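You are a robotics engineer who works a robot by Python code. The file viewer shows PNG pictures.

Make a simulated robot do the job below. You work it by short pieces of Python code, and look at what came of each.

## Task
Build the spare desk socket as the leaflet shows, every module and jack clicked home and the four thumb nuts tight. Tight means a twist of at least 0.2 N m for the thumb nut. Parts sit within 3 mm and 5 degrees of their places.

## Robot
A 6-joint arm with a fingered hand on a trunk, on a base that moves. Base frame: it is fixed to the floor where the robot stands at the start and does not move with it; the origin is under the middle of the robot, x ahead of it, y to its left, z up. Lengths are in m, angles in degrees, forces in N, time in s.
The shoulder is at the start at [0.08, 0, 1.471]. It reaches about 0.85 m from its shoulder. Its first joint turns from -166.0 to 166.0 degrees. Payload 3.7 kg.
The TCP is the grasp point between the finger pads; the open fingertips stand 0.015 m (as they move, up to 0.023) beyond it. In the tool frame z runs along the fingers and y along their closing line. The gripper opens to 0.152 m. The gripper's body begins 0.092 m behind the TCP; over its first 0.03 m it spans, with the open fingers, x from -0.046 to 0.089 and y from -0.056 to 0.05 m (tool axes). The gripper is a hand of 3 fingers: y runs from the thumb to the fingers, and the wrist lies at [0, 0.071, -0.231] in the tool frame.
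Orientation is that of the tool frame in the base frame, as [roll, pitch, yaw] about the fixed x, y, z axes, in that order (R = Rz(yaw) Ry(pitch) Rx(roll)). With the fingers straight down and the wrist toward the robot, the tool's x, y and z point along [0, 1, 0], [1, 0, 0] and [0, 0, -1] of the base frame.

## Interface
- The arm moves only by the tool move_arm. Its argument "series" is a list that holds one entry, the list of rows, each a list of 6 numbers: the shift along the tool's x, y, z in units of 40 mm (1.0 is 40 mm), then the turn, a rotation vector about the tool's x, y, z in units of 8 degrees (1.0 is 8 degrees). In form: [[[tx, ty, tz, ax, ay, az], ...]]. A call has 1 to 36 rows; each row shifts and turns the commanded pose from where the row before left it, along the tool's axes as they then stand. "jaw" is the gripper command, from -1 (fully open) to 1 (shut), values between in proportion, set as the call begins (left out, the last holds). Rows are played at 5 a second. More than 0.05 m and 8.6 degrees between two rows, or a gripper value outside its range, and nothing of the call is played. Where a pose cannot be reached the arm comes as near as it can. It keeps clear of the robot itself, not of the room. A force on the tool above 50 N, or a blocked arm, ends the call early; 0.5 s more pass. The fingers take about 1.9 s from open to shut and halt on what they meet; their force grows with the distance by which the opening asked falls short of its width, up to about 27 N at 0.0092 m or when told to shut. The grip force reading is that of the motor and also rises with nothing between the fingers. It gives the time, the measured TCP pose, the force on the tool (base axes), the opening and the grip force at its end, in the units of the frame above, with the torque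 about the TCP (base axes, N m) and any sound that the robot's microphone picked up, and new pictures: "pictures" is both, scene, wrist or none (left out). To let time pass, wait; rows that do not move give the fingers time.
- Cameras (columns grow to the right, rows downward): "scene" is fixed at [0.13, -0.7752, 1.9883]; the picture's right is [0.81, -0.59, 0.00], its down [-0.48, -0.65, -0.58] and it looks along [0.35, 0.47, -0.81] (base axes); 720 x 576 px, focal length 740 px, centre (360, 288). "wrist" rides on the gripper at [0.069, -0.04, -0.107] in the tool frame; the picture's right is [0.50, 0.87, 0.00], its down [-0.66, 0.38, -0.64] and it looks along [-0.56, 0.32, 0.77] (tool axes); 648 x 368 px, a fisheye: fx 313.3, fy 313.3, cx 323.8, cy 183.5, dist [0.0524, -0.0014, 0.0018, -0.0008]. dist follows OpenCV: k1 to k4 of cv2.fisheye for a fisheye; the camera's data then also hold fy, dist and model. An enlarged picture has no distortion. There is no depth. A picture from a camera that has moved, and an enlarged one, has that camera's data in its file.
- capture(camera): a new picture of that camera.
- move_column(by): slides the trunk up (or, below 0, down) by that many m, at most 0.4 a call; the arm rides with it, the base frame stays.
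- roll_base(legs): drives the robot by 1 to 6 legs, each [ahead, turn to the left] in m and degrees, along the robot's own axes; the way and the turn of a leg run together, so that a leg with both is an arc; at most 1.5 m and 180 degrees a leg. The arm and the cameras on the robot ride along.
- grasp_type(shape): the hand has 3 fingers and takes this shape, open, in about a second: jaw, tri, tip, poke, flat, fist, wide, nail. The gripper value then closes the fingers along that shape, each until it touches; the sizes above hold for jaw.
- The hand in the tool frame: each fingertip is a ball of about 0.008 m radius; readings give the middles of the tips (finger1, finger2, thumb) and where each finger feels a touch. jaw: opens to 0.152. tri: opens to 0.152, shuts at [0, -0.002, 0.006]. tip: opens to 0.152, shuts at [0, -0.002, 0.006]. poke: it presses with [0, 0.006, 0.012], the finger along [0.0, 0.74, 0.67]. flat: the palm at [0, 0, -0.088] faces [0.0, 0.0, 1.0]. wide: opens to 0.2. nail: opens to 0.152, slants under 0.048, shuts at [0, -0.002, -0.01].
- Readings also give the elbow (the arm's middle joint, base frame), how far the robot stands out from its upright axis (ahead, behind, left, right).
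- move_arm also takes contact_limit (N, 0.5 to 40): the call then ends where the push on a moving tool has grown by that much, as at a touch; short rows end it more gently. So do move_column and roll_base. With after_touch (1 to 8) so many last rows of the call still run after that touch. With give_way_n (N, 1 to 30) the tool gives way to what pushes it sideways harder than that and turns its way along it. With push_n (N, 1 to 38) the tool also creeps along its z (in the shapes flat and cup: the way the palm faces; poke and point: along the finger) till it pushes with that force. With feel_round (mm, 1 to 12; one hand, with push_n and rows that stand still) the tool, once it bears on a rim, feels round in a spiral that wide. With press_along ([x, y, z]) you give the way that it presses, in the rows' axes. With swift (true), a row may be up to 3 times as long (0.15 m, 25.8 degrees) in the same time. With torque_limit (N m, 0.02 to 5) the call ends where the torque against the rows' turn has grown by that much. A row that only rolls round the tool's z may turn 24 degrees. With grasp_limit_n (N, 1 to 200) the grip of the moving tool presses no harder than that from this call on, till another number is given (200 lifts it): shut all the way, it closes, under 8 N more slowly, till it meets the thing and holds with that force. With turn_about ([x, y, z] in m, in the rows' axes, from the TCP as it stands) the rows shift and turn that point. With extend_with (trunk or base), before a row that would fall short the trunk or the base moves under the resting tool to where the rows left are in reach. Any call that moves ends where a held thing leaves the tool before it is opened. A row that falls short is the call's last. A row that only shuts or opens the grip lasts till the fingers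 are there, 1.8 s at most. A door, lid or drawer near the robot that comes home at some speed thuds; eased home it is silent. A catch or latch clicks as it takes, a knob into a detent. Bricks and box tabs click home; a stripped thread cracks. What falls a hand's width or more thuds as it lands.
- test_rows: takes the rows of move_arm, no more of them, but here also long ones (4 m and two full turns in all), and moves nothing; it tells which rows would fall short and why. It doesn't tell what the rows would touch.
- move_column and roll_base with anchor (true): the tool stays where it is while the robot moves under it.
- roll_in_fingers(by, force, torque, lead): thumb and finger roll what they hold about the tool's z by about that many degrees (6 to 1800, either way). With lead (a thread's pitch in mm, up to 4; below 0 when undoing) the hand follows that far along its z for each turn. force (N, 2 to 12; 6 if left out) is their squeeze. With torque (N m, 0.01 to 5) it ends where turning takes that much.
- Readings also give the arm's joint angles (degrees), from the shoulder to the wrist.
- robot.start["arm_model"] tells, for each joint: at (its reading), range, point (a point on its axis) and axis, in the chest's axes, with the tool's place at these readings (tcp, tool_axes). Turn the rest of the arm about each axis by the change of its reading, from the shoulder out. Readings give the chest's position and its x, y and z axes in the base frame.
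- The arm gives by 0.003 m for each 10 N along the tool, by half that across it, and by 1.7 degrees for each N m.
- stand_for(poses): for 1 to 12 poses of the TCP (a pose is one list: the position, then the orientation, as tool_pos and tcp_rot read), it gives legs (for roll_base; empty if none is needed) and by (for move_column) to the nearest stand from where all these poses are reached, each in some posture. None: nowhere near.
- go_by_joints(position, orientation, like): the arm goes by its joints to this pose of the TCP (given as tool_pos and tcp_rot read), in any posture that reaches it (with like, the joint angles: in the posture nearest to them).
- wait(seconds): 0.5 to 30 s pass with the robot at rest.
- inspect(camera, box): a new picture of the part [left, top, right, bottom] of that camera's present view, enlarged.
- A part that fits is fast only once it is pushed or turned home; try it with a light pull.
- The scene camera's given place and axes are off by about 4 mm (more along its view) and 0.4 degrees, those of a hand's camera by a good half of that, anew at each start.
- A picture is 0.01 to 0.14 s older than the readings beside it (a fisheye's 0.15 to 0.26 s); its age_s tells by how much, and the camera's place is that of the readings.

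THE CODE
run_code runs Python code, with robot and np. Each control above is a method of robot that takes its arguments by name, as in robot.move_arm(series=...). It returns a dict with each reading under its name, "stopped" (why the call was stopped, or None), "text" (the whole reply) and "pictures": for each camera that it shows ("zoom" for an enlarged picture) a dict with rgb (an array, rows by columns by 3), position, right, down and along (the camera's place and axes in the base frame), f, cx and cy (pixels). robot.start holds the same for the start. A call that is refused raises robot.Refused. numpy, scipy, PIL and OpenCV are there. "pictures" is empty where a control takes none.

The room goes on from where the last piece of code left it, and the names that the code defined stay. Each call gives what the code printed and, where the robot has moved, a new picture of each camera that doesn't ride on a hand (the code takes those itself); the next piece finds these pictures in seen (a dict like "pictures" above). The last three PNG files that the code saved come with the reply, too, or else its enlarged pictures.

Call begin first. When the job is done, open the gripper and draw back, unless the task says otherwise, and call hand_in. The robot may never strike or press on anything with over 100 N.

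Request:
begin()

```text
The code runs in /workdir/runs/start0.
clock: 0.0
tool_pos: [0.3295, 0.0153, 0.7981]
tcp_rot: [180.0, -0.1, 90.1]
ft_force: [0.1, -0.8, 0.1]
ft_torque: [0.0, -0.01, -0.01]
opening: 0.1519
grip_force: 0.0
shape: jaw
fingertips: [[0.073, 0.042, 0.0056], [-0.073, 0.0411, 0.0055], [-0.0003, -0.0837, 0.0068]]
joint angles: [-2.9, 7.6, 0.0, 65.7, 2.0, -113.2, 3.0]
elbow: [0.1607, 0.0047, 1.138]
trunk travel left (down, up): [-0.832, 0.008]
robot x, y, heading: [-0.0023, 0.0005, 0.1]
stands out: [0.452, 0.268, 0.304, 0.304]
chest position: [-0.0001, -0.0003, 1.4714]
chest axes: [[1.0, 0.0, 0.0], [0.0, 1.0, 0.0], [0.0, 0.0, 1.0]]
at 0 s; pictures: scene
```

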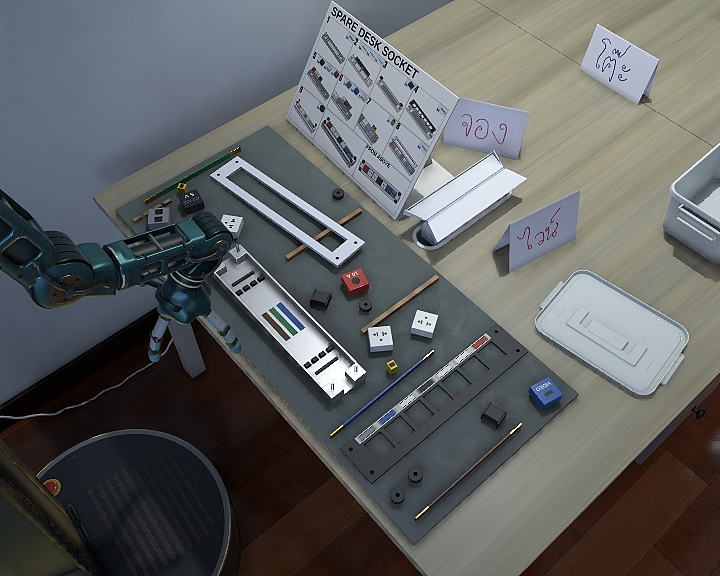

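```python
from PIL import Image
import cv2, json
print(robot.start.keys())
print(robot.start['arm_model'])
def save(p,name,scale=1):
    im=Image.fromarray(p['rgb'] if isinstance(p,dict) else p)
    if scale!=1: im=im.resize((int(im.width*scale),int(im.height*scale)),Image.LANCZOS)
    im.save(name)
r=robot.inspect(camera='scene',box=[280,0,470,220])
print({k:(v if k!='rgb' else v.shape) for k,v in r['pictures']['zoom'].items()})
save(r['pictures']['zoom'],'a.png')
r=robot.inspect(camera='scene',box=[110,120,390,340]);save(r['pictures']['zoom'],'b.png')
r=robot.inspect(camera='scene',box=[300,270,600,550]);save(r['pictures']['zoom'],'c.png')
```

```text
dict_keys(['stopped', 'text', 'clock', 'tool_pos', 'tcp_rot', 'ft_force', 'ft_torque', 'opening', 'grip_force', 'shape', 'fingertips', 'joint angles', 'elbow', 'trunk travel left (down, up)', 'robot x, y, heading', 'stands out', 'chest position', 'chest axes', 'pictures', 'arm_model'])
{'at': [-2.86, 7.59, 0.0, 65.68, 2.0, -113.21, 2.98], 'range': [[-164.0, 164.0], [-66.0, 124.0], [0.0, 0.0], [2.0, 147.0], [-164.0, 164.0], [-115.0, 55.0], [-172.0, 172.0]], 'point': [[0.08, 0.0, 0.0983], [0.08, 0.0, 0.0001], [0.0935, 0.0007, -0.1014], [0.1597, 0.004, -0.3336], [0.2297, 0.0075, -0.3913], [0.3999, 0.016, -0.4426], [0.3549, 0.016, -0.4962]], 'axis': [[0.0, 0.0, -1.0], [0.0499, -0.9988, 0.0], [0.0, 0.0, 0.0], [0.0499, -0.9988, 0.0], [0.9564, 0.0478, -0.288], [0.0399, -0.9986, -0.0334], [-0.6427, -0.0001, -0.7661]], 'slides': [False, False, False, False, False, False, False], 'tcp': [0.3292, 0.016, -0.6731], 'tool_axes': [[-0.0001, 1.0, 0.0], [1.0, 0.0001, 0.0001], [0.0001, 0.0, -1.0]]}
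{'position': array([ 0.13  , -0.7752,  1.9883]), 'right': array([ 0.8068, -0.5908,  0.    ]), 'down': array([-0.4794, -0.6547, -0.5844]), 'along': array([ 0.3452,  0.4715, -0.8115]), 'f': 1936.3, 'cx': 320.7, 'cy': 754.0, 'age_s': 0.102, 'rgb': (576, 720, 3)}
at 0 s; pictures: a.png, b.png, c.png
```

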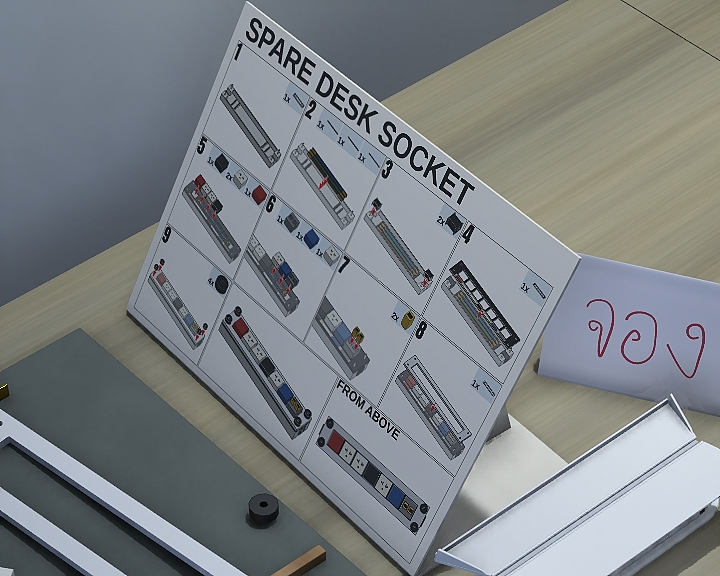

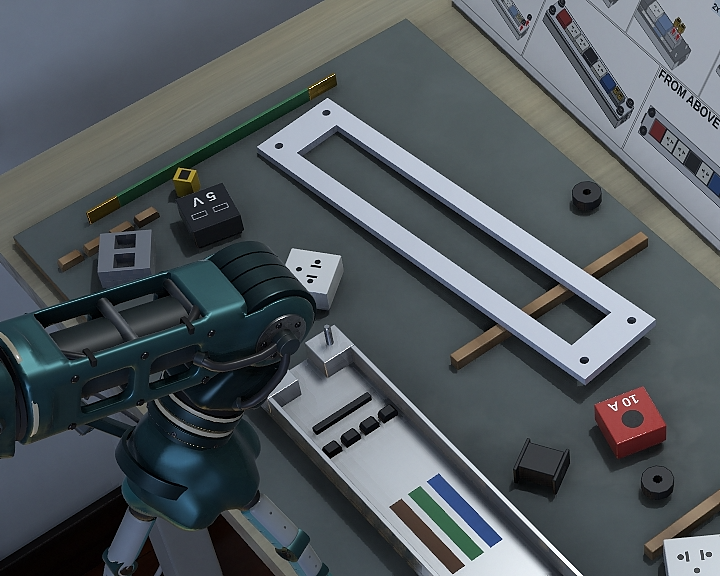

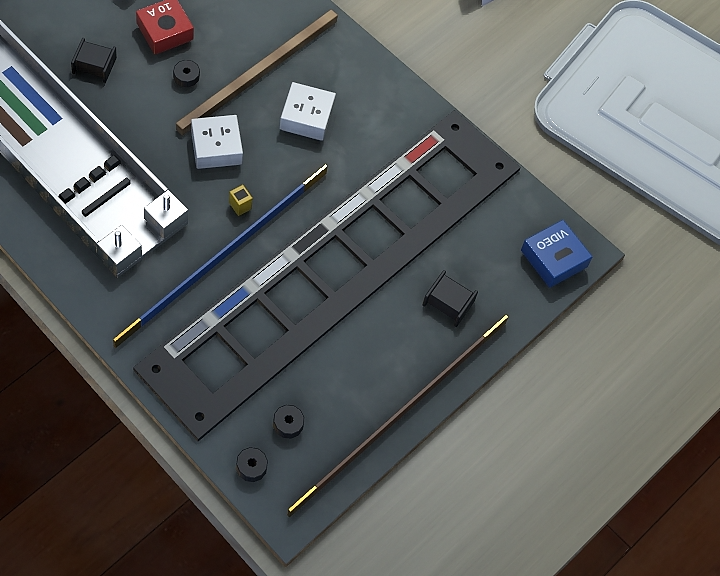

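```python
def zoom(cam,box):
    return robot.inspect(camera=cam,box=list(box))['pictures']['zoom']
def mosaic(cam,box,tile=(120,96)):
    l,t,r_,b=box
    rows=[]
    for y in range(t,b,tile[1]):
        row=[]
        for x in range(l,r_,tile[0]):
            p=zoom(cam,[x,y,x+tile[0],y+tile[1]])
            row.append(p['rgb'])
        rows.append(np.hstack(row))
    return np.vstack(rows)
M=mosaic('scene',[270,0,510,288])
print(M.shape)
# leaflet corners in scene px: TL(331,0.5),TR(459,97),BR(397,220),BL(286,119)
src=np.float32([[331,0.5],[459,97],[397,220],[286,119]])
src=(src-[270,0])*6
dst=np.float32([[0,0],[1800,0],[1800,1500],[0,1500]])
H=cv2.getPerspectiveTransform(np.float32(src),dst)
W=cv2.warpPerspective(M,H,(1800,1500),flags=cv2.INTER_CUBIC)
save(W,'a.png')
save(M[:1350,:1200],'b.png')
```

```text
(1728, 1440, 3)
at 0 s; pictures: a.png, b.png
```

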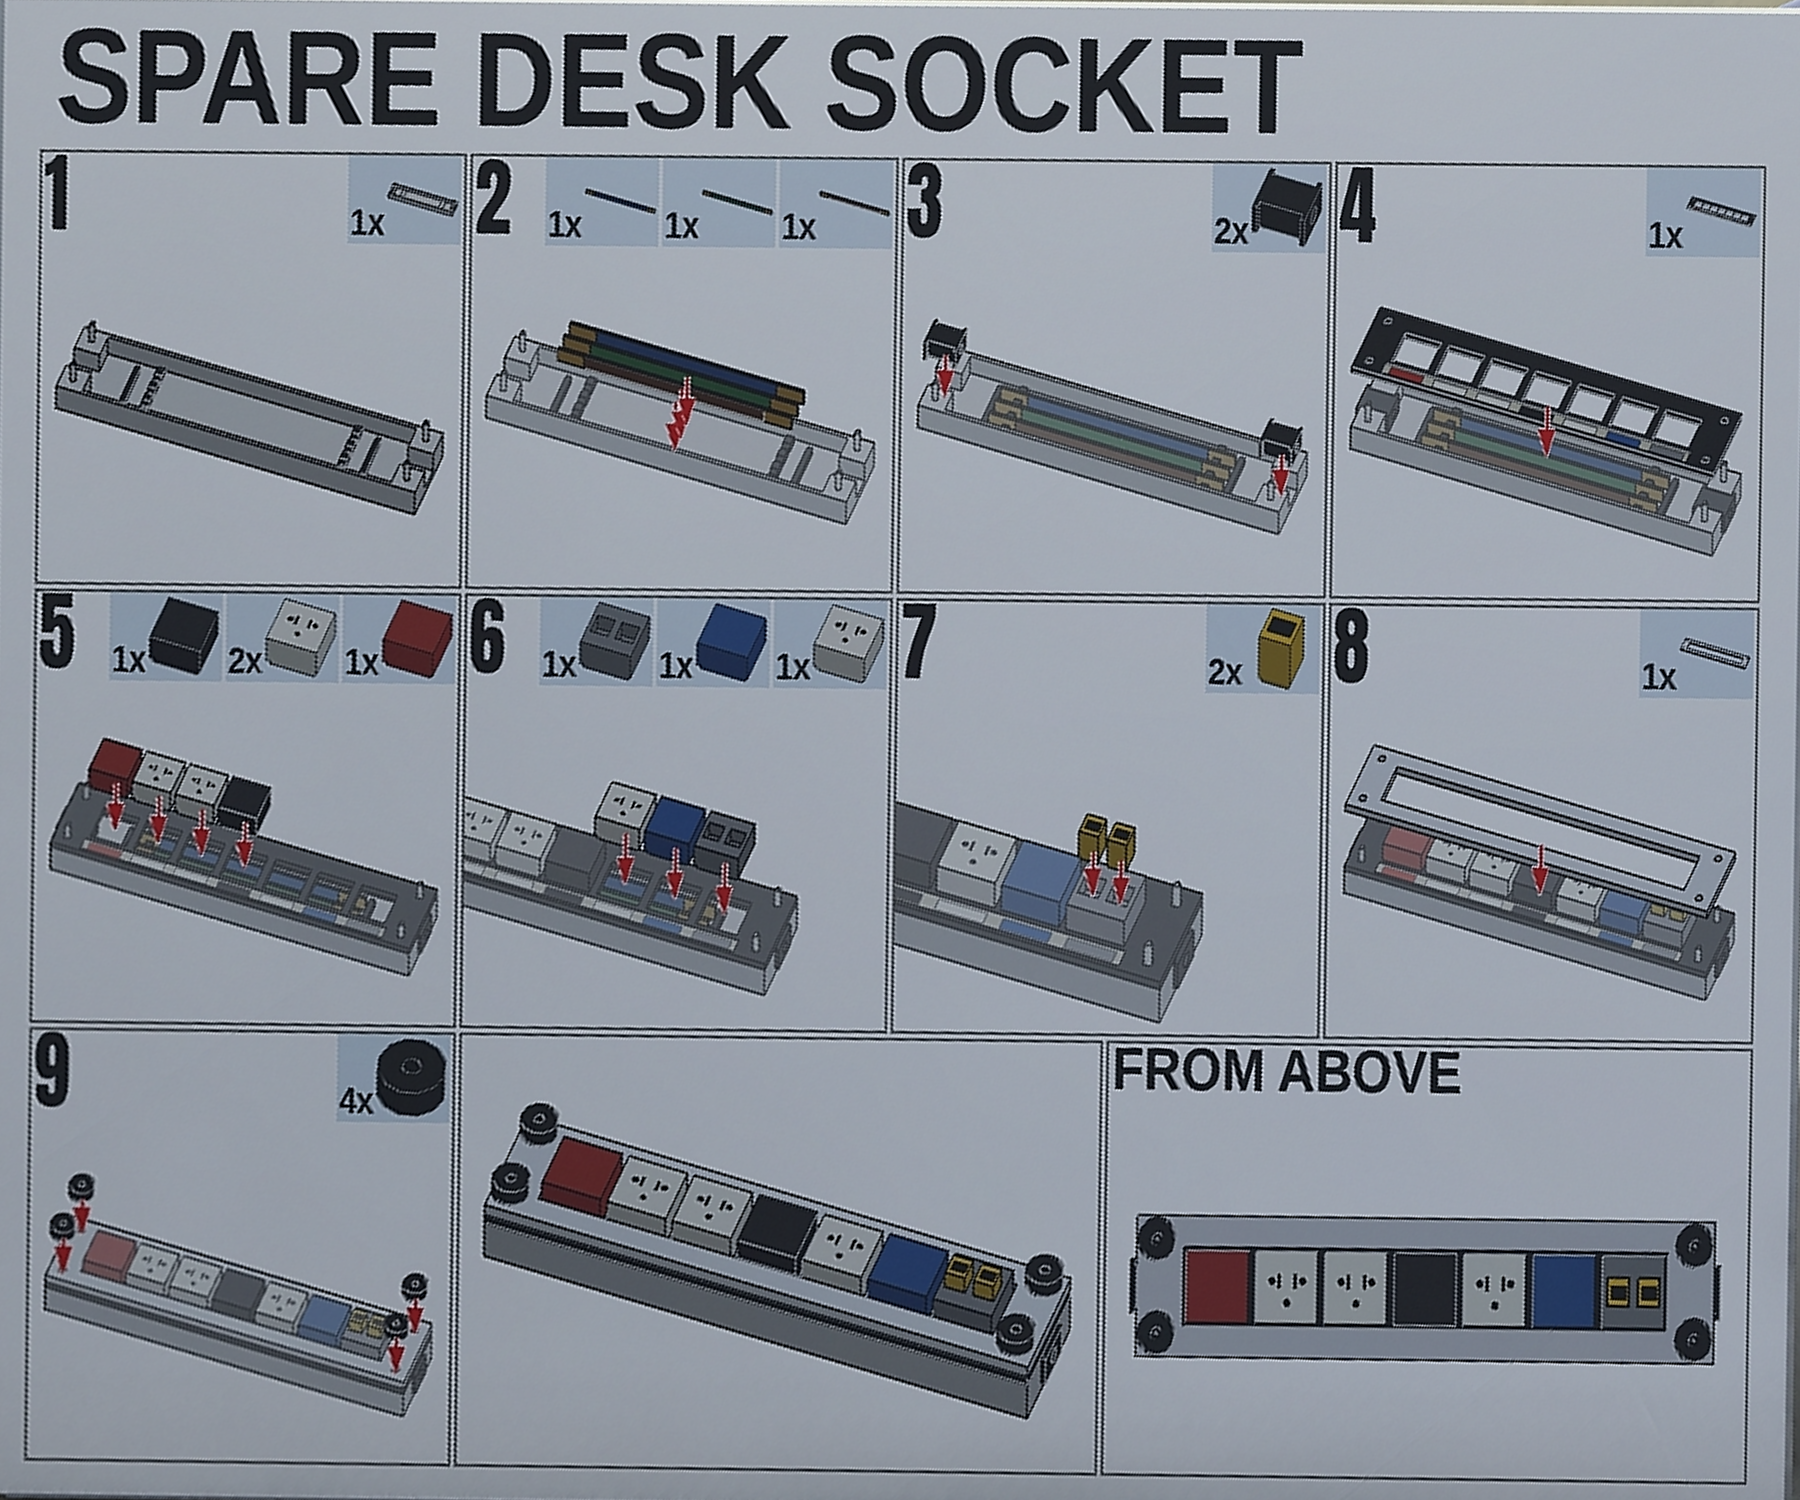

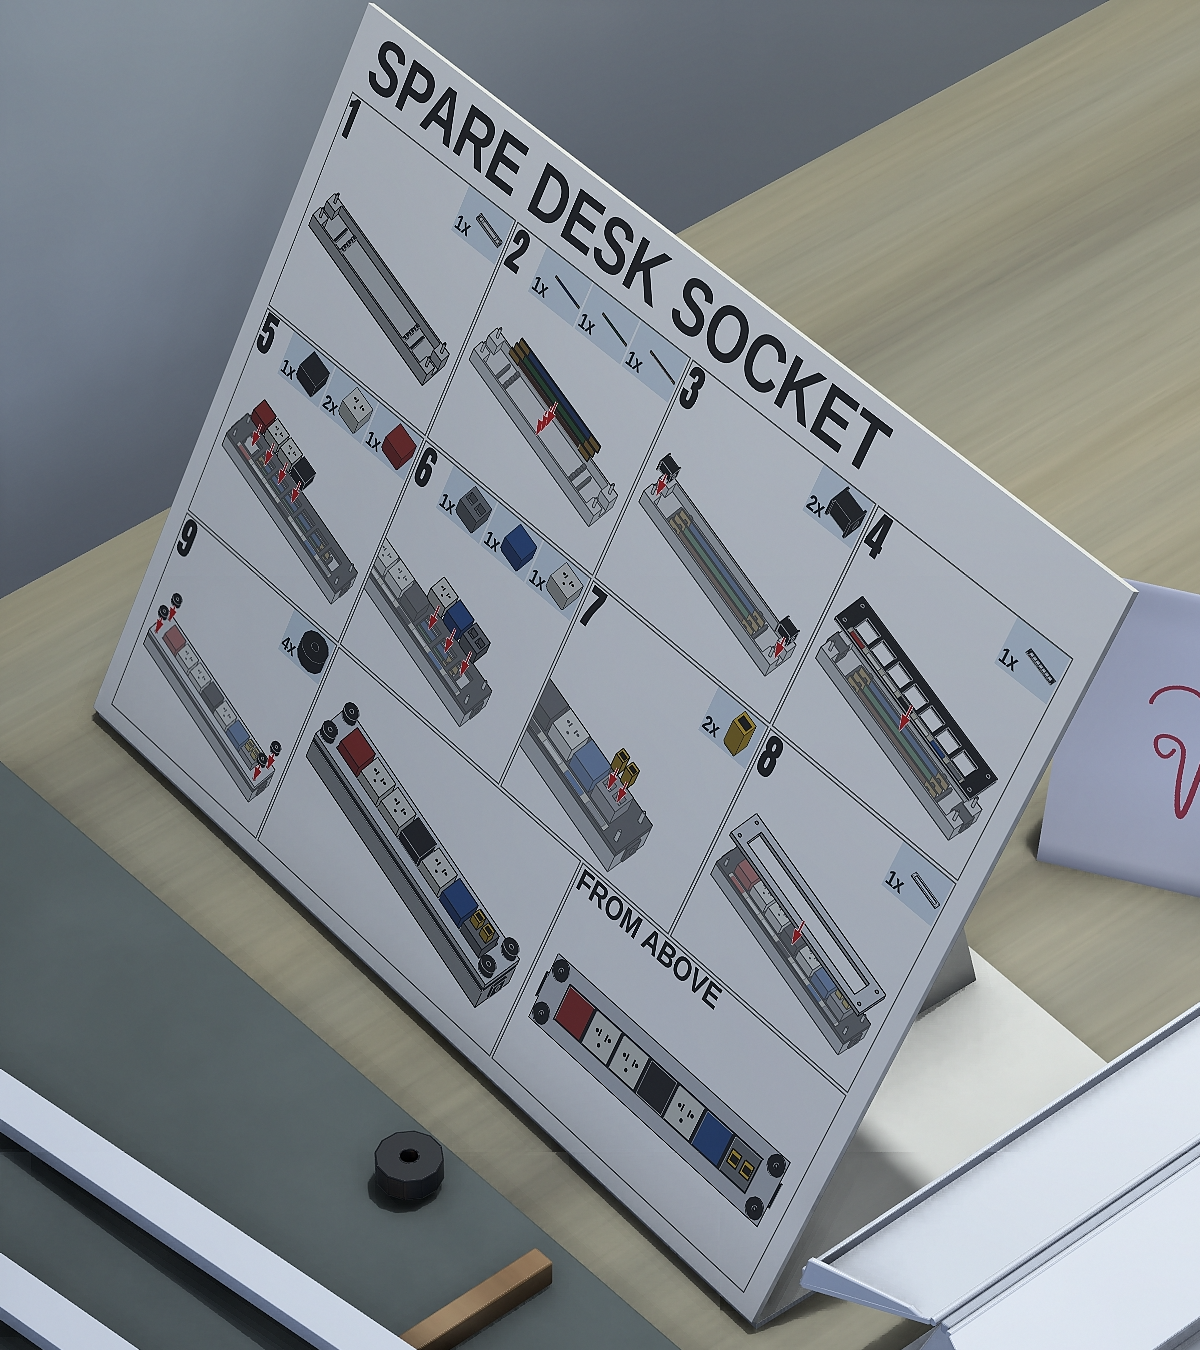

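```python
M=mosaic('scene',[110,130,350,322]); save(M,'a.png')
M=mosaic('scene',[210,230,450,422]); save(M,'b.png')
M=mosaic('scene',[325,325,565,517]); save(M,'c.png')
```

```text
at 0 s; pictures: a.png, b.png, c.png
```

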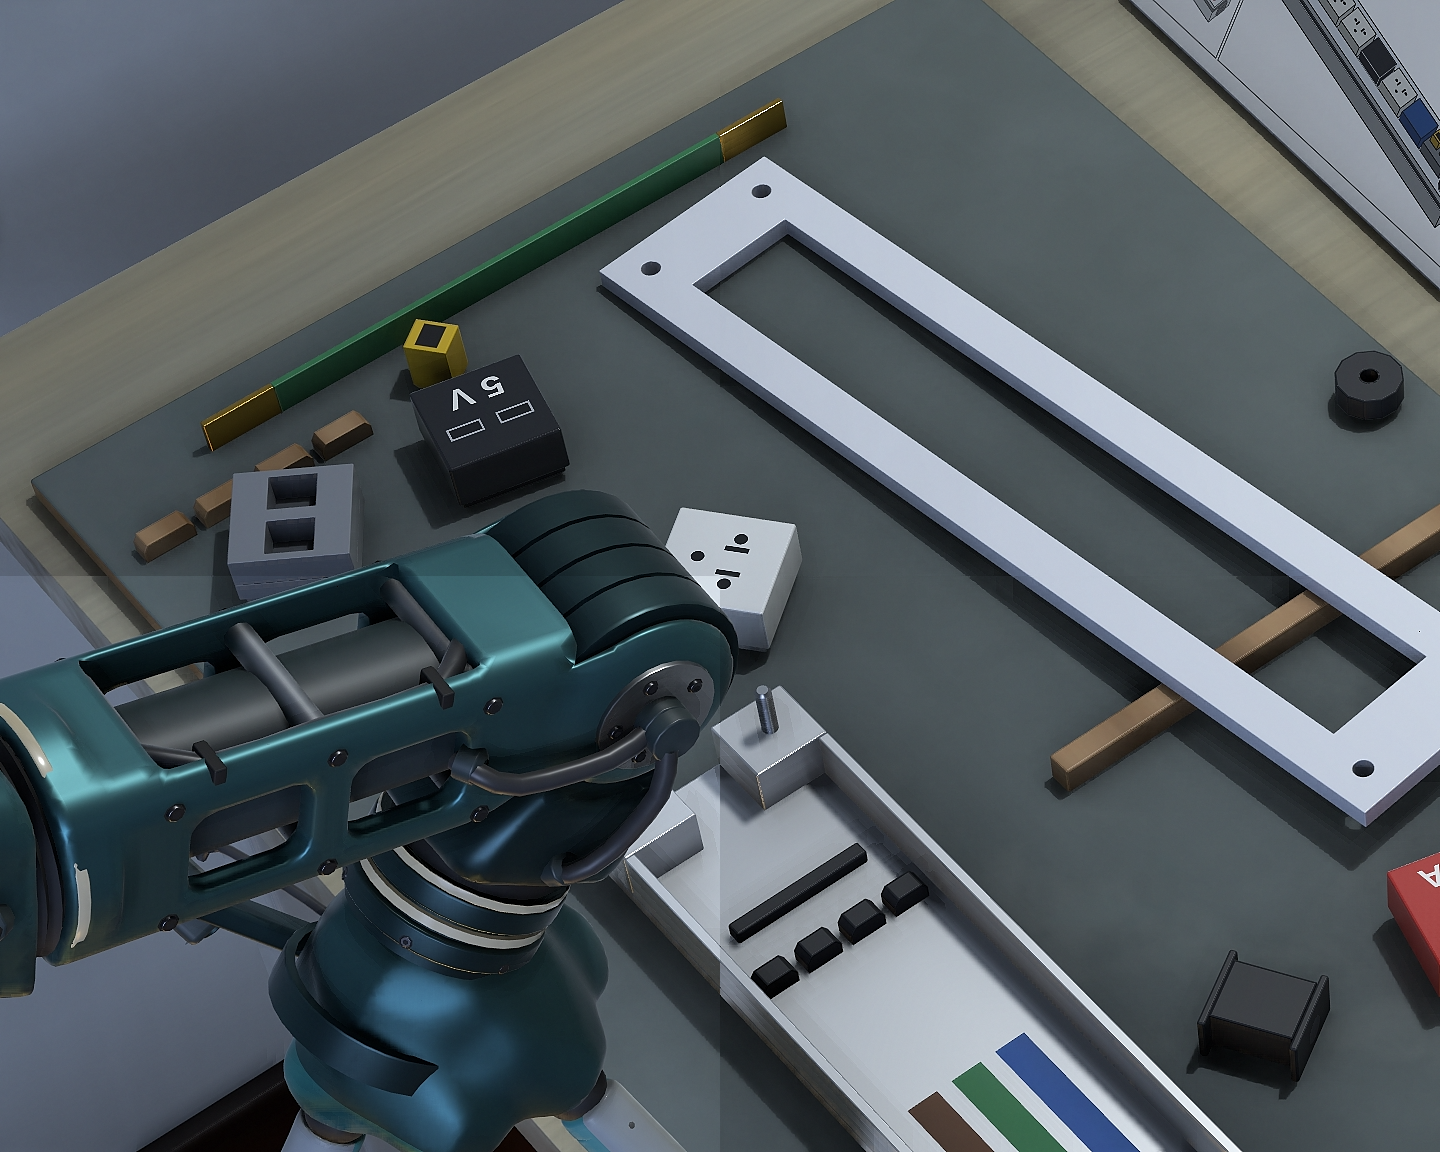

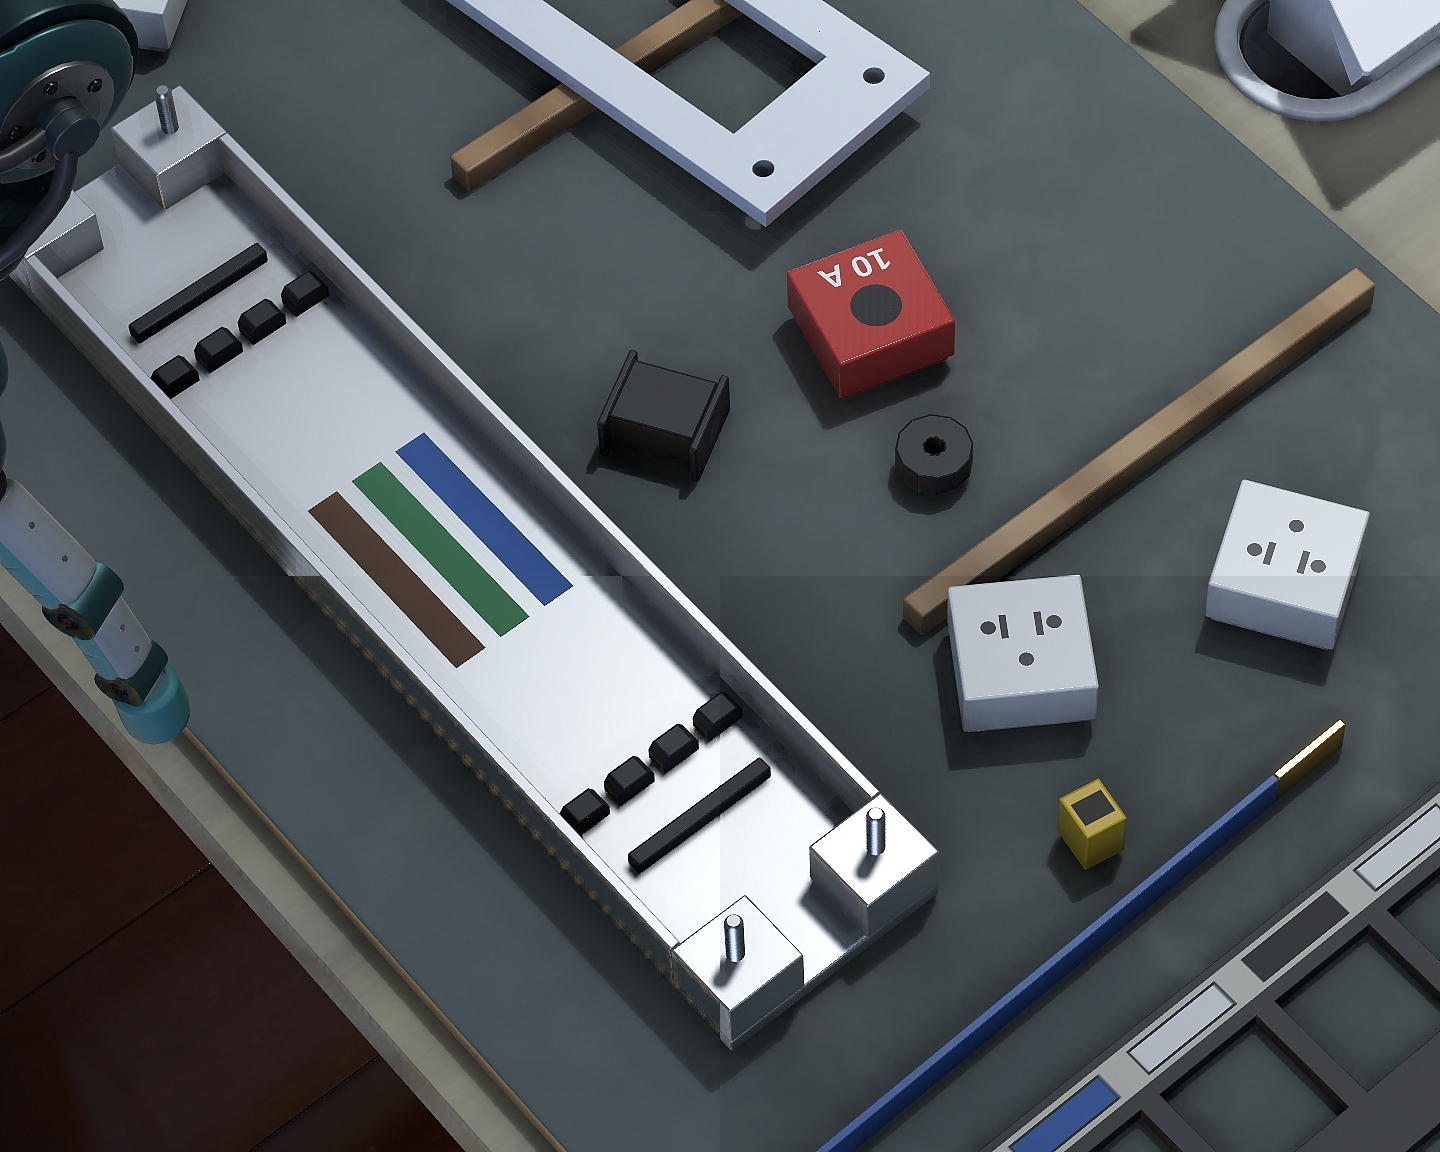

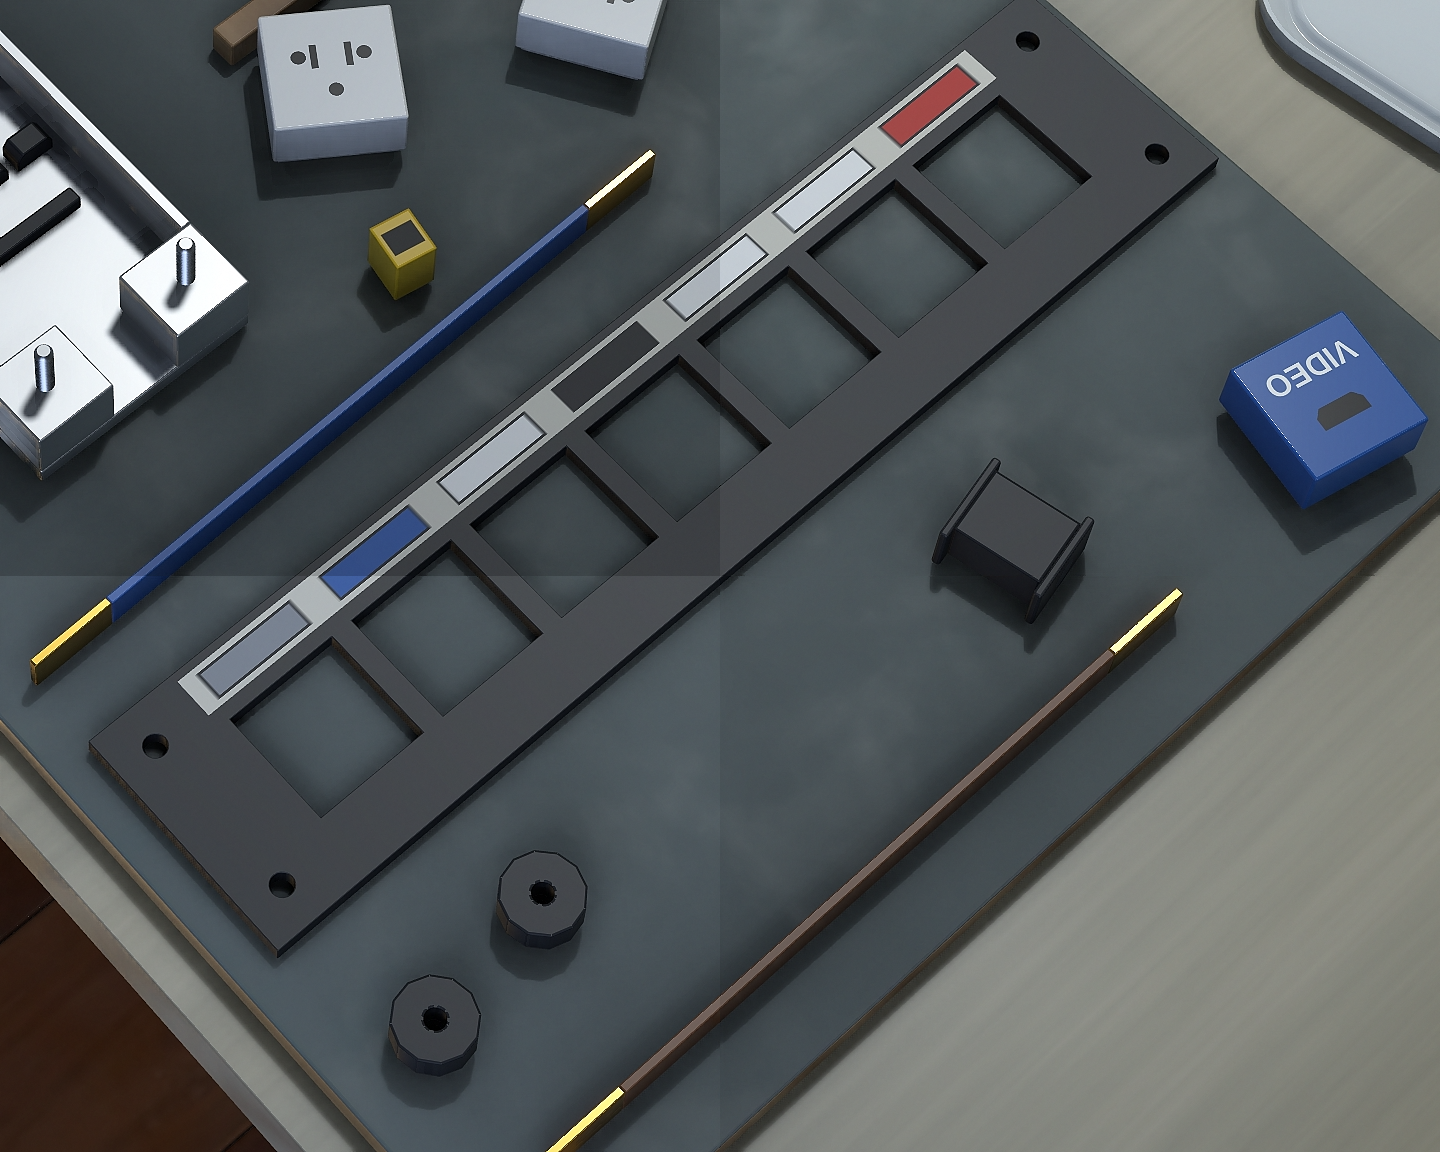

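```python
from scipy.spatial.transform import Rotation as Rot
from scipy.optimize import least_squares
import time
np.set_printoptions(precision=4,suppress=True,linewidth=160)
ST={'r':robot.start}
def Rof(rpy): return Rot.from_euler('xyz',rpy,degrees=True).as_matrix()
def rpyof(R): return Rot.from_matrix(R).as_euler('xyz',degrees=True)
def Rdown(yaw):
    # fingers down; yaw = angle of tool y (thumb->fingers) in base frame
    c,s=np.cos(np.radians(yaw)),np.sin(np.radians(yaw))
    y=np.array([c,s,0]);z=np.array([0,0,-1.]);x=np.cross(y,z)
    return np.stack([x,y,z],1)
print(Rdown(0),rpyof(Rdown(0)))
p=robot.capture(camera='wrist')
print(p['text'])
w=p['pictures']['wrist']
print({k:(v if k!='rgb' else v.shape) for k,v in w.items()})
save(w,'a.png',2)
print(robot.test_rows(series=[[[0,0,-1,0,0,0]]*4])['text'])
```

```text
[[-0.  1.  0.]
 [ 1.  0.  0.]
 [ 0.  0. -1.]] [180.   0.  90.]
taken
{'position': array([0.2883, 0.0846, 0.9035]), 'right': array([ 0.8658,  0.5004, -0.0007]), 'down': array([ 0.3832, -0.6621,  0.6439]), 'along': array([ 0.3218, -0.5577, -0.7651]), 'f': 313.3, 'cx': 323.8, 'cy': 183.5, 'fy': 313.3, 'dist': array([ 0.0524, -0.0014,  0.0018, -0.0008]), 'model': 'fisheye', 'age_s': 0.235, 'rgb': (368, 648, 3)}
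would fall short: row 1, 2, 3, 4 (row 1: joint 5 at its end (1 is at the shoulder); short by 0.033 m and 0.0 degrees; no clear posture reaches the last pose from here; with extend_with the robot looks for a place from which the rows are in reach)
fingertips at the last pose, as now bent (base frame): [[0.371, 0.089, 0.952], [0.371, -0.057, 0.952], [0.245, 0.016, 0.952]]
at 0 s; pictures: scene, a.png
```

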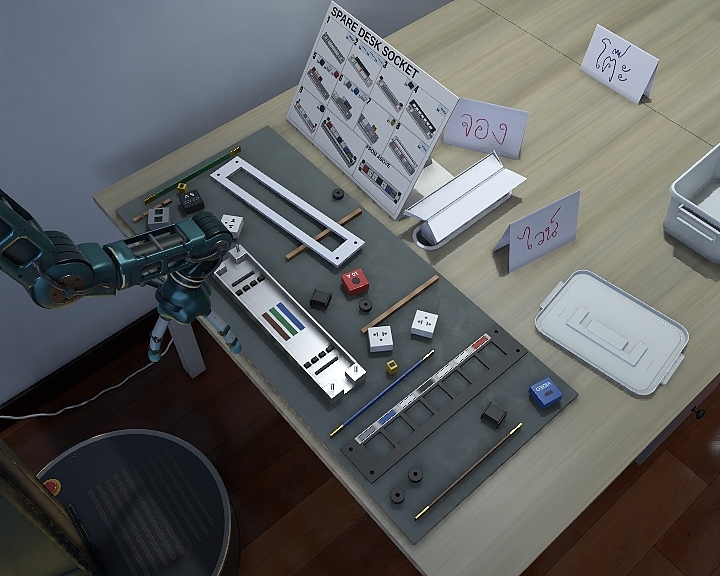

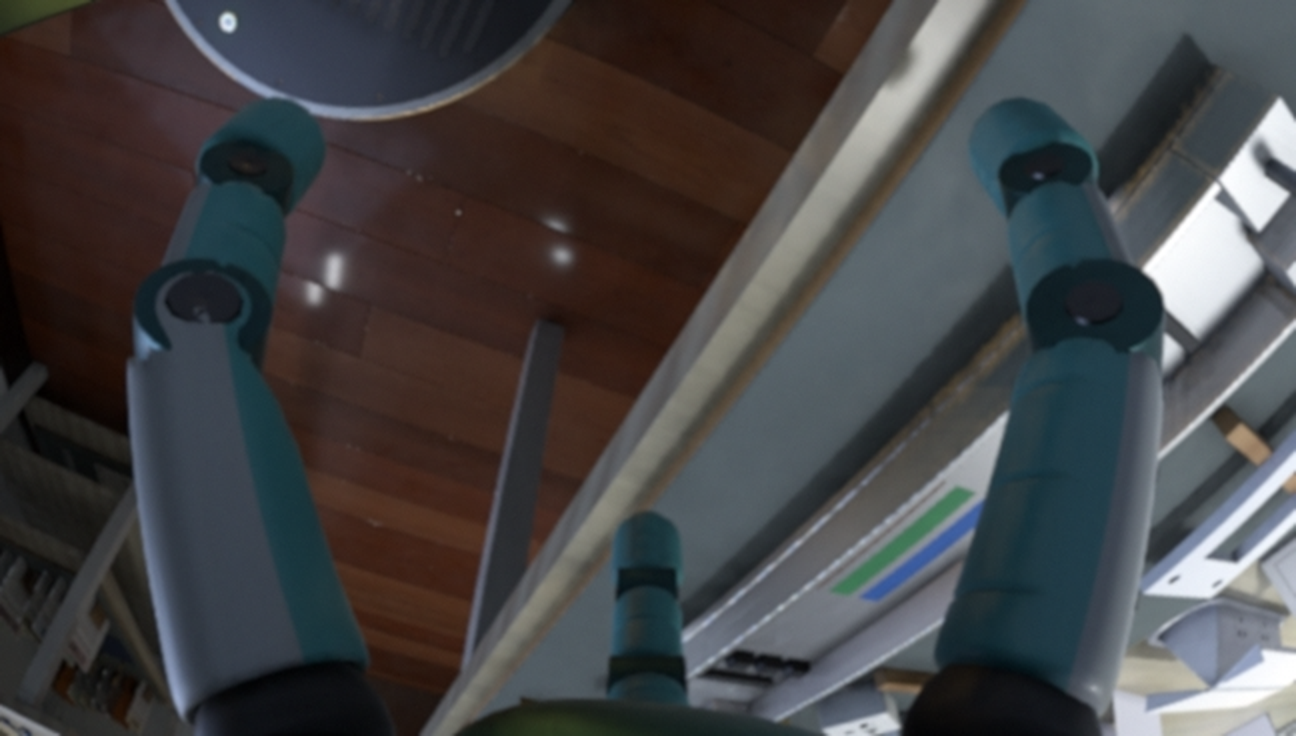

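```python
AM=robot.start['arm_model']
Q0=np.array(AM['at']);RNG=np.array(AM['range']);PT=np.array(AM['point']);AX=np.array(AM['axis'])
TA=np.array(AM['tool_axes']).T; TP=np.array(AM['tcp'])
def fk(q,pts=False):
    R=np.eye(3);t=np.zeros(3);out=[]
    for i in range(7):
        if i==2: continue
        a=AX[i]/np.linalg.norm(AX[i])
        Ri=Rot.from_rotvec(a*np.radians(q[i]-Q0[i])).as_matrix()
        out.append(R@PT[i]+t)
        t=R@(PT[i]-Ri@PT[i])+t; R=R@Ri
    if pts: return R@TP+t,R@TA,np.array(out)
    return R@TP+t,R@TA
idx=[0,1,3,4,5,6]
def ik(p,R,q0=None):
    q0=Q0.copy() if q0 is None else np.array(q0,float)
    def f(x):
        q=np.zeros(7);q[idx]=x
        pp,RR=fk(q)
        return np.r_[(pp-p)*1000,Rot.from_matrix(RR@R.T).as_rotvec()*200]
    x0=np.clip(q0[idx],RNG[idx,0]+.01,RNG[idx,1]-.01)
    s=least_squares(f,x0,bounds=(RNG[idx,0],RNG[idx,1]),max_nfev=60)
    q=np.zeros(7);q[idx]=s.x
    return q,np.linalg.norm(s.fun)
def ray(c,uv):
    u,v=uv
    if c.get('model')=='fisheye':
        x=(u-c['cx'])/c['f'];y=(v-c['cy'])/c['fy'];td=np.hypot(x,y);k=c['dist'];th=td
        for _ in range(10): th=td/(1+k[0]*th**2+k[1]*th**4+k[2]*th**6+k[3]*th**8)
        s=np.sin(th)/max(td,1e-9); d=np.array([x*s,y*s,np.cos(th)])
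    else:
        d=np.array([(u-c['cx'])/c['f'],(v-c['cy'])/c['f'],1.])
    d=d[0]*c['right']+d[1]*c['down']+d[2]*c['along']
    return np.array(c['position']),d/np.linalg.norm(d)
def proj(c,P):
    P=np.asarray(P,float);d=P-c['position']
    x=d@c['right'];y=d@c['down'];z=d@c['along']
    if c.get('model')=='fisheye':
        r=np.hypot(x,y);th=np.arctan2(r,z);k=c['dist']
        td=th*(1+k[0]*th**2+k[1]*th**4+k[2]*th**6+k[3]*th**8);s=td/np.maximum(r,1e-9)
        return np.stack([c['cx']+c['f']*x*s,c['cy']+c['fy']*y*s],-1)
    return np.stack([c['cx']+c['f']*x/z,c['cy']+c['f']*y/z],-1)
def onz(c,uv,z):
    o,d=ray(c,uv);return o+d*(z-o[2])/d[2]
def tri(obs):
    A=np.zeros((3,3));b=np.zeros(3);rs=[ray(c,uv) for c,uv in obs]
    for o,d in rs:
        M=np.eye(3)-np.outer(d,d);A+=M;b+=M@o
    P=np.linalg.solve(A,b)
    return P,[round(float(np.linalg.norm(np.cross(P-o,d))*1000),2) for o,d in rs]
SC=dict(robot.start['pictures']['scene']);print({k:v for k,v in SC.items() if k!='rgb'})
print(tri([(w,(958/2,487/2)),(SC,(210+501/6,230+636/6))]))
print(tri([(w,(833/2,587/2)),(SC,(210+352/6,230+481/6))]))
print(tri([(w,(1175/2,580/2)),(SC,(210+763/6,230+168/6))]))
print(fk(Q0,True))
for z in [0.75,0.8,0.85,0.9,0.95,1.0]:
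    s=''
    for x in [0.3,0.35,0.4,0.45,0.5,0.55,0.6,0.65,0.7,0.75]:
        q,e=ik(np.array([x,0,z-1.4714]),Rdown(0))
        s+=' %5.0f/%4.0f'%(e,q[5])
    print(z,s)
```

```text
{'position': array([ 0.13  , -0.7752,  1.9883]), 'right': array([ 0.8068, -0.5908,  0.    ]), 'down': array([-0.4794, -0.6547, -0.5844]), 'along': array([ 0.3452,  0.4715, -0.8115]), 'f': 739.6, 'cx': 360.0, 'cy': 288.0, 'age_s': 0.102}
(array([ 0.5056, -0.0405,  0.7251]), [20.73, 20.73])
(array([ 0.4466, -0.038 ,  0.806 ]), [14.86, 14.86])
(array([0.6477, 0.0113, 0.786 ]), [1.32, 1.32])
(array([ 0.3292,  0.016 , -0.6731]), array([[-0.0001,  1.    ,  0.0001],
       [ 1.    ,  0.0001,  0.    ],
       [ 0.    ,  0.0001, -1.    ]]), array([[ 0.08  ,  0.    ,  0.0983],
       [ 0.08  ,  0.    ,  0.0001],
       [ 0.1597,  0.004 , -0.3336],
       [ 0.2297,  0.0075, -0.3913],
       [ 0.3999,  0.016 , -0.4426],
       [ 0.3549,  0.016 , -0.4962]]))
0.75      0/-101     0/ -94    15/ -83    38/ -81    62/ -78    88/ -76   115/ -73   144/ -70   174/ -68   206/ -65
0.8      0/-115     0/-112     0/-105    11/ -90    36/ -87    63/ -84    90/ -80   119/ -77   149/ -74   181/ -70
0.85     38/-115    34/-115    19/-115     0/-112    14/ -96    40/ -92    68/ -88    97/ -84   128/ -80   159/ -76
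0.9     69/-115    70/-115    57/-115    29/-115     0/-114    21/-100    49/ -96    79/ -91   109/ -87   141/ -82
0.95     95/-115   100/-115    99/-115    49/-109    23/-115     4/-108    33/-104    63/ -99    93/ -93   125/ -88
1.0    119/-115   125/-115   127/-115   124/-115    37/-113     8/-109    20/-111    50/-106    81/-100   112/ -94
at 0 s; pictures: none, as the robot has not moved
```

```python
print(tri([(w,(958/2,487/2)),(SC,(210+352/6,230+481/6))]))
print(tri([(w,(833/2,587/2)),(SC,(210+501/6,230+636/6))]))
def ikbest(p,R,n=6):
    best=None
    seeds=[[0,20,0,60,0,-60,0],[0,20,0,60,0,-40,150],[0,20,0,60,0,-40,-150],[0,20,0,60,60,-60,90],[0,20,0,60,-60,-60,-90],[0,20,0,60,60,-60,-90],[0,20,0,60,-60,-60,90]]
    for s in seeds:
        q,e=ik(p,R,s)
        if best is None or e<best[1]-0.1: best=(q,e)
        if e<0.1: break
    return best
t0=time.time()
for dz in [-0.65,-0.55,-0.45,-0.35]:
  print('dz',dz)
  for yaw in [0,45,90,135,180]:
    s=''
    for x in [0.35,0.45,0.55,0.65,0.75]:
        q,e=ikbest(np.array([x,0,dz]),Rdown(yaw))
        s+=' | %3.0f %4.0f %4.0f %4.0f %4.0f'%(e,q[3],q[4],q[5],q[6])
    print('%4d'%yaw,s)
print(time.time()-t0)
```

```text
(array([ 0.4696, -0.0046,  0.7714]), [0.23, 0.23])
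(array([ 0.4775, -0.0822,  0.7682]), [0.62, 0.62])
dz -0.65
   0  |  10   66    0 -115    0 |   1   14    0  -94    0 |  53   14    0  -87    0 | 109   14    0  -80    0 | 171   14    0  -73    0
  45  |   0   72  -24 -111  -38 |   0   36  -24  -98  -35 |  44   14  -24  -81  -31 | 100   14  -25  -74  -31 | 163   14  -26  -67  -30
  90  |   0   82  -38  -92  -73 |   0   57  -39  -85  -72 |  20   14  -43  -65  -59 |  77   14  -45  -57  -59 | 141   14  -47  -50  -57
 135  |   0   91  -38  -62 -110 |   0   72  -37  -59 -112 |   0   36  -43  -47 -103 |  51   14  -55  -33  -89 | 118   14  -60  -28  -84
 180  |   8   94   -7  -40 -172 |  11   78   -7  -40 -172 |  10   48   -7  -31 -172 |  39   13   -8  -10 -172 | 108   13  -13   -6 -167
dz -0.55
   0  |  83  101    0 -115   -0 |  40   22    0 -115    0 |  14   14    0 -104    0 |  72   14    0  -94    0 | 134   14    0  -85    0
  45  |  53  101  -27 -115  -51 |  33   67  -28 -115  -48 |   3   14  -24  -97  -36 |  61   14  -25  -88  -35 | 123   14  -25  -78  -34
  90  |   0  106  -41 -109  -87 |   0   85  -40 -104  -87 |   0   53  -40  -92  -81 |  35   14  -41  -70  -67 |  98   14  -43  -60  -65
 135  |   0  114  -34  -80 -123 |   0   97  -32  -77 -126 |   0   72  -32  -70 -124 |   4   14  -43  -46 -104 |  70   14  -47  -36  -99
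 180  |  13  118   -7  -61 -172 |  17  102   -7  -62 -172 |  17   79   -7  -56 -172 |  13   36   -7  -38 -172 |  58   13   -7  -17 -172
dz -0.45
   0  | 135  127    0 -115   -0 | 137  103    0 -115   -0 |  13    2    0 -112    0 |  45   14    0 -108    0 | 107   14    0  -97    0
  45  | 103  126  -30 -115  -62 |  97  100  -33 -115  -62 |  25   21  -27 -115  -44 |  34   14  -25 -101  -40 |  96   14  -25  -90  -38
  90  |  31  126  -45 -115 -102 |  13  103  -45 -115 -102 |   0   75  -42 -109  -95 |   5   14  -40  -83  -76 |  68   14  -41  -71  -72
 135  |   0  133  -33 -100 -136 |   0  114  -31  -96 -137 |   0   91  -30  -88 -134 |   0   56  -31  -73 -127 |  37   14  -39  -47 -111
 180  |  19  137   -8  -84 -172 |  24  119   -7  -83 -172 |  24   97   -6  -77 -172 |  21   66   -6  -63 -172 |  26   11   -7  -30 -172
dz -0.35
   0  | 181  147   -0 -115   -0 | 189  126    0 -115   -0 |  61    2    0 -115    0 |  30    4    0 -115    0 |  92   14    0 -108    0
  45  | 149  145  -32 -115  -70 | 147  121  -42 -115  -74 |  46    2  -27 -115  -45 |  17   14  -27 -113  -45 |  80   14  -26 -100  -42
  90  |  79  142  -51 -115 -115 |  61  118  -53 -115 -116 |  27   87  -48 -115 -109 |   0   44  -41 -104  -93 |  50   14  -40  -81  -79
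 135  |  17  147  -38 -115 -150 |   0  126  -35 -114 -149 |   0  102  -31 -104 -144 |   0   70  -30  -89 -137 |  18   14  -34  -59 -119
 180  |  34  147   -3 -114 -172 |  31  131   -2 -106 -172 |  29  108   -3  -96 -172 |  27   78   -5  -81 -172 |  15    2   -7  -39 -172
58.48114824295044
at 0 s; pictures: none, as the robot has not moved
```

```python
def projz(c,P):
    return proj(c,P)
def ortho(c,xr,yr,z,res=0.0005,grid=0.05,img=None):
    # map: up = +x, left = +y
    xs=np.arange(xr[1],xr[0],-res);ys=np.arange(yr[1],yr[0],-res)
    X,Y=np.meshgrid(xs,ys,indexing='ij')
    P=np.stack([X,Y,np.full_like(X,z)],-1)
    uv=proj(c,P).astype(np.float32)
    im=cv2.remap(c['rgb'] if img is None else img,uv[...,0]-0.5,uv[...,1]-0.5,cv2.INTER_CUBIC)
    im=np.ascontiguousarray(im)
    if grid:
        for gx in np.arange(np.ceil(xr[0]/grid)*grid,xr[1],grid):
            r=int(round((xr[1]-gx)/res))
            cv2.putText(im,'%.3f'%gx,(2,r-2),cv2.FONT_HERSHEY_SIMPLEX,0.45,(255,255,0),1)
            for gy in np.arange(np.ceil(yr[0]/grid)*grid,yr[1],grid):
                cc=int(round((yr[1]-gy)/res))
                cv2.drawMarker(im,(cc,r),(255,0,255),cv2.MARKER_CROSS,7,1)
        for gy in np.arange(np.ceil(yr[0]/grid)*grid,yr[1],grid):
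            cc=int(round((yr[1]-gy)/res))
            cv2.putText(im,'%.3f'%gy,(cc-20,12),cv2.FONT_HERSHEY_SIMPLEX,0.45,(255,255,0),1)
    return im
def bigscene(box=(90,110,600,560)):
    l,t,r_,b=box
    nx=int(np.ceil((r_-l)/120));ny=int(np.ceil((b-t)/96))
    l=min(l,720-nx*120);t=min(t,576-ny*96)
    M=mosaic('scene',[l,t,l+nx*120,t+ny*96])
    c=dict(SC);c['rgb']=M;c['f']=SC['f']*6;c['cx']=(SC['cx']-l)*6;c['cy']=(SC['cy']-t)*6
    return c
z1=zoom('scene',[210,230,330,326]);print({k:v for k,v in z1.items() if k!='rgb'})
B0=bigscene()
save(ortho(B0,(0.36,0.86),(-0.6,0.55),0.766,res=0.0006),'a.png')
```

```text
{'position': array([ 0.13  , -0.7752,  1.9883]), 'right': array([ 0.8068, -0.5908,  0.    ]), 'down': array([-0.4794, -0.6547, -0.5844]), 'along': array([ 0.3452,  0.4715, -0.8115]), 'f': 4437.4, 'cx': 900.0, 'cy': 348.0, 'age_s': 0.102}
at 0 s; pictures: a.png
```

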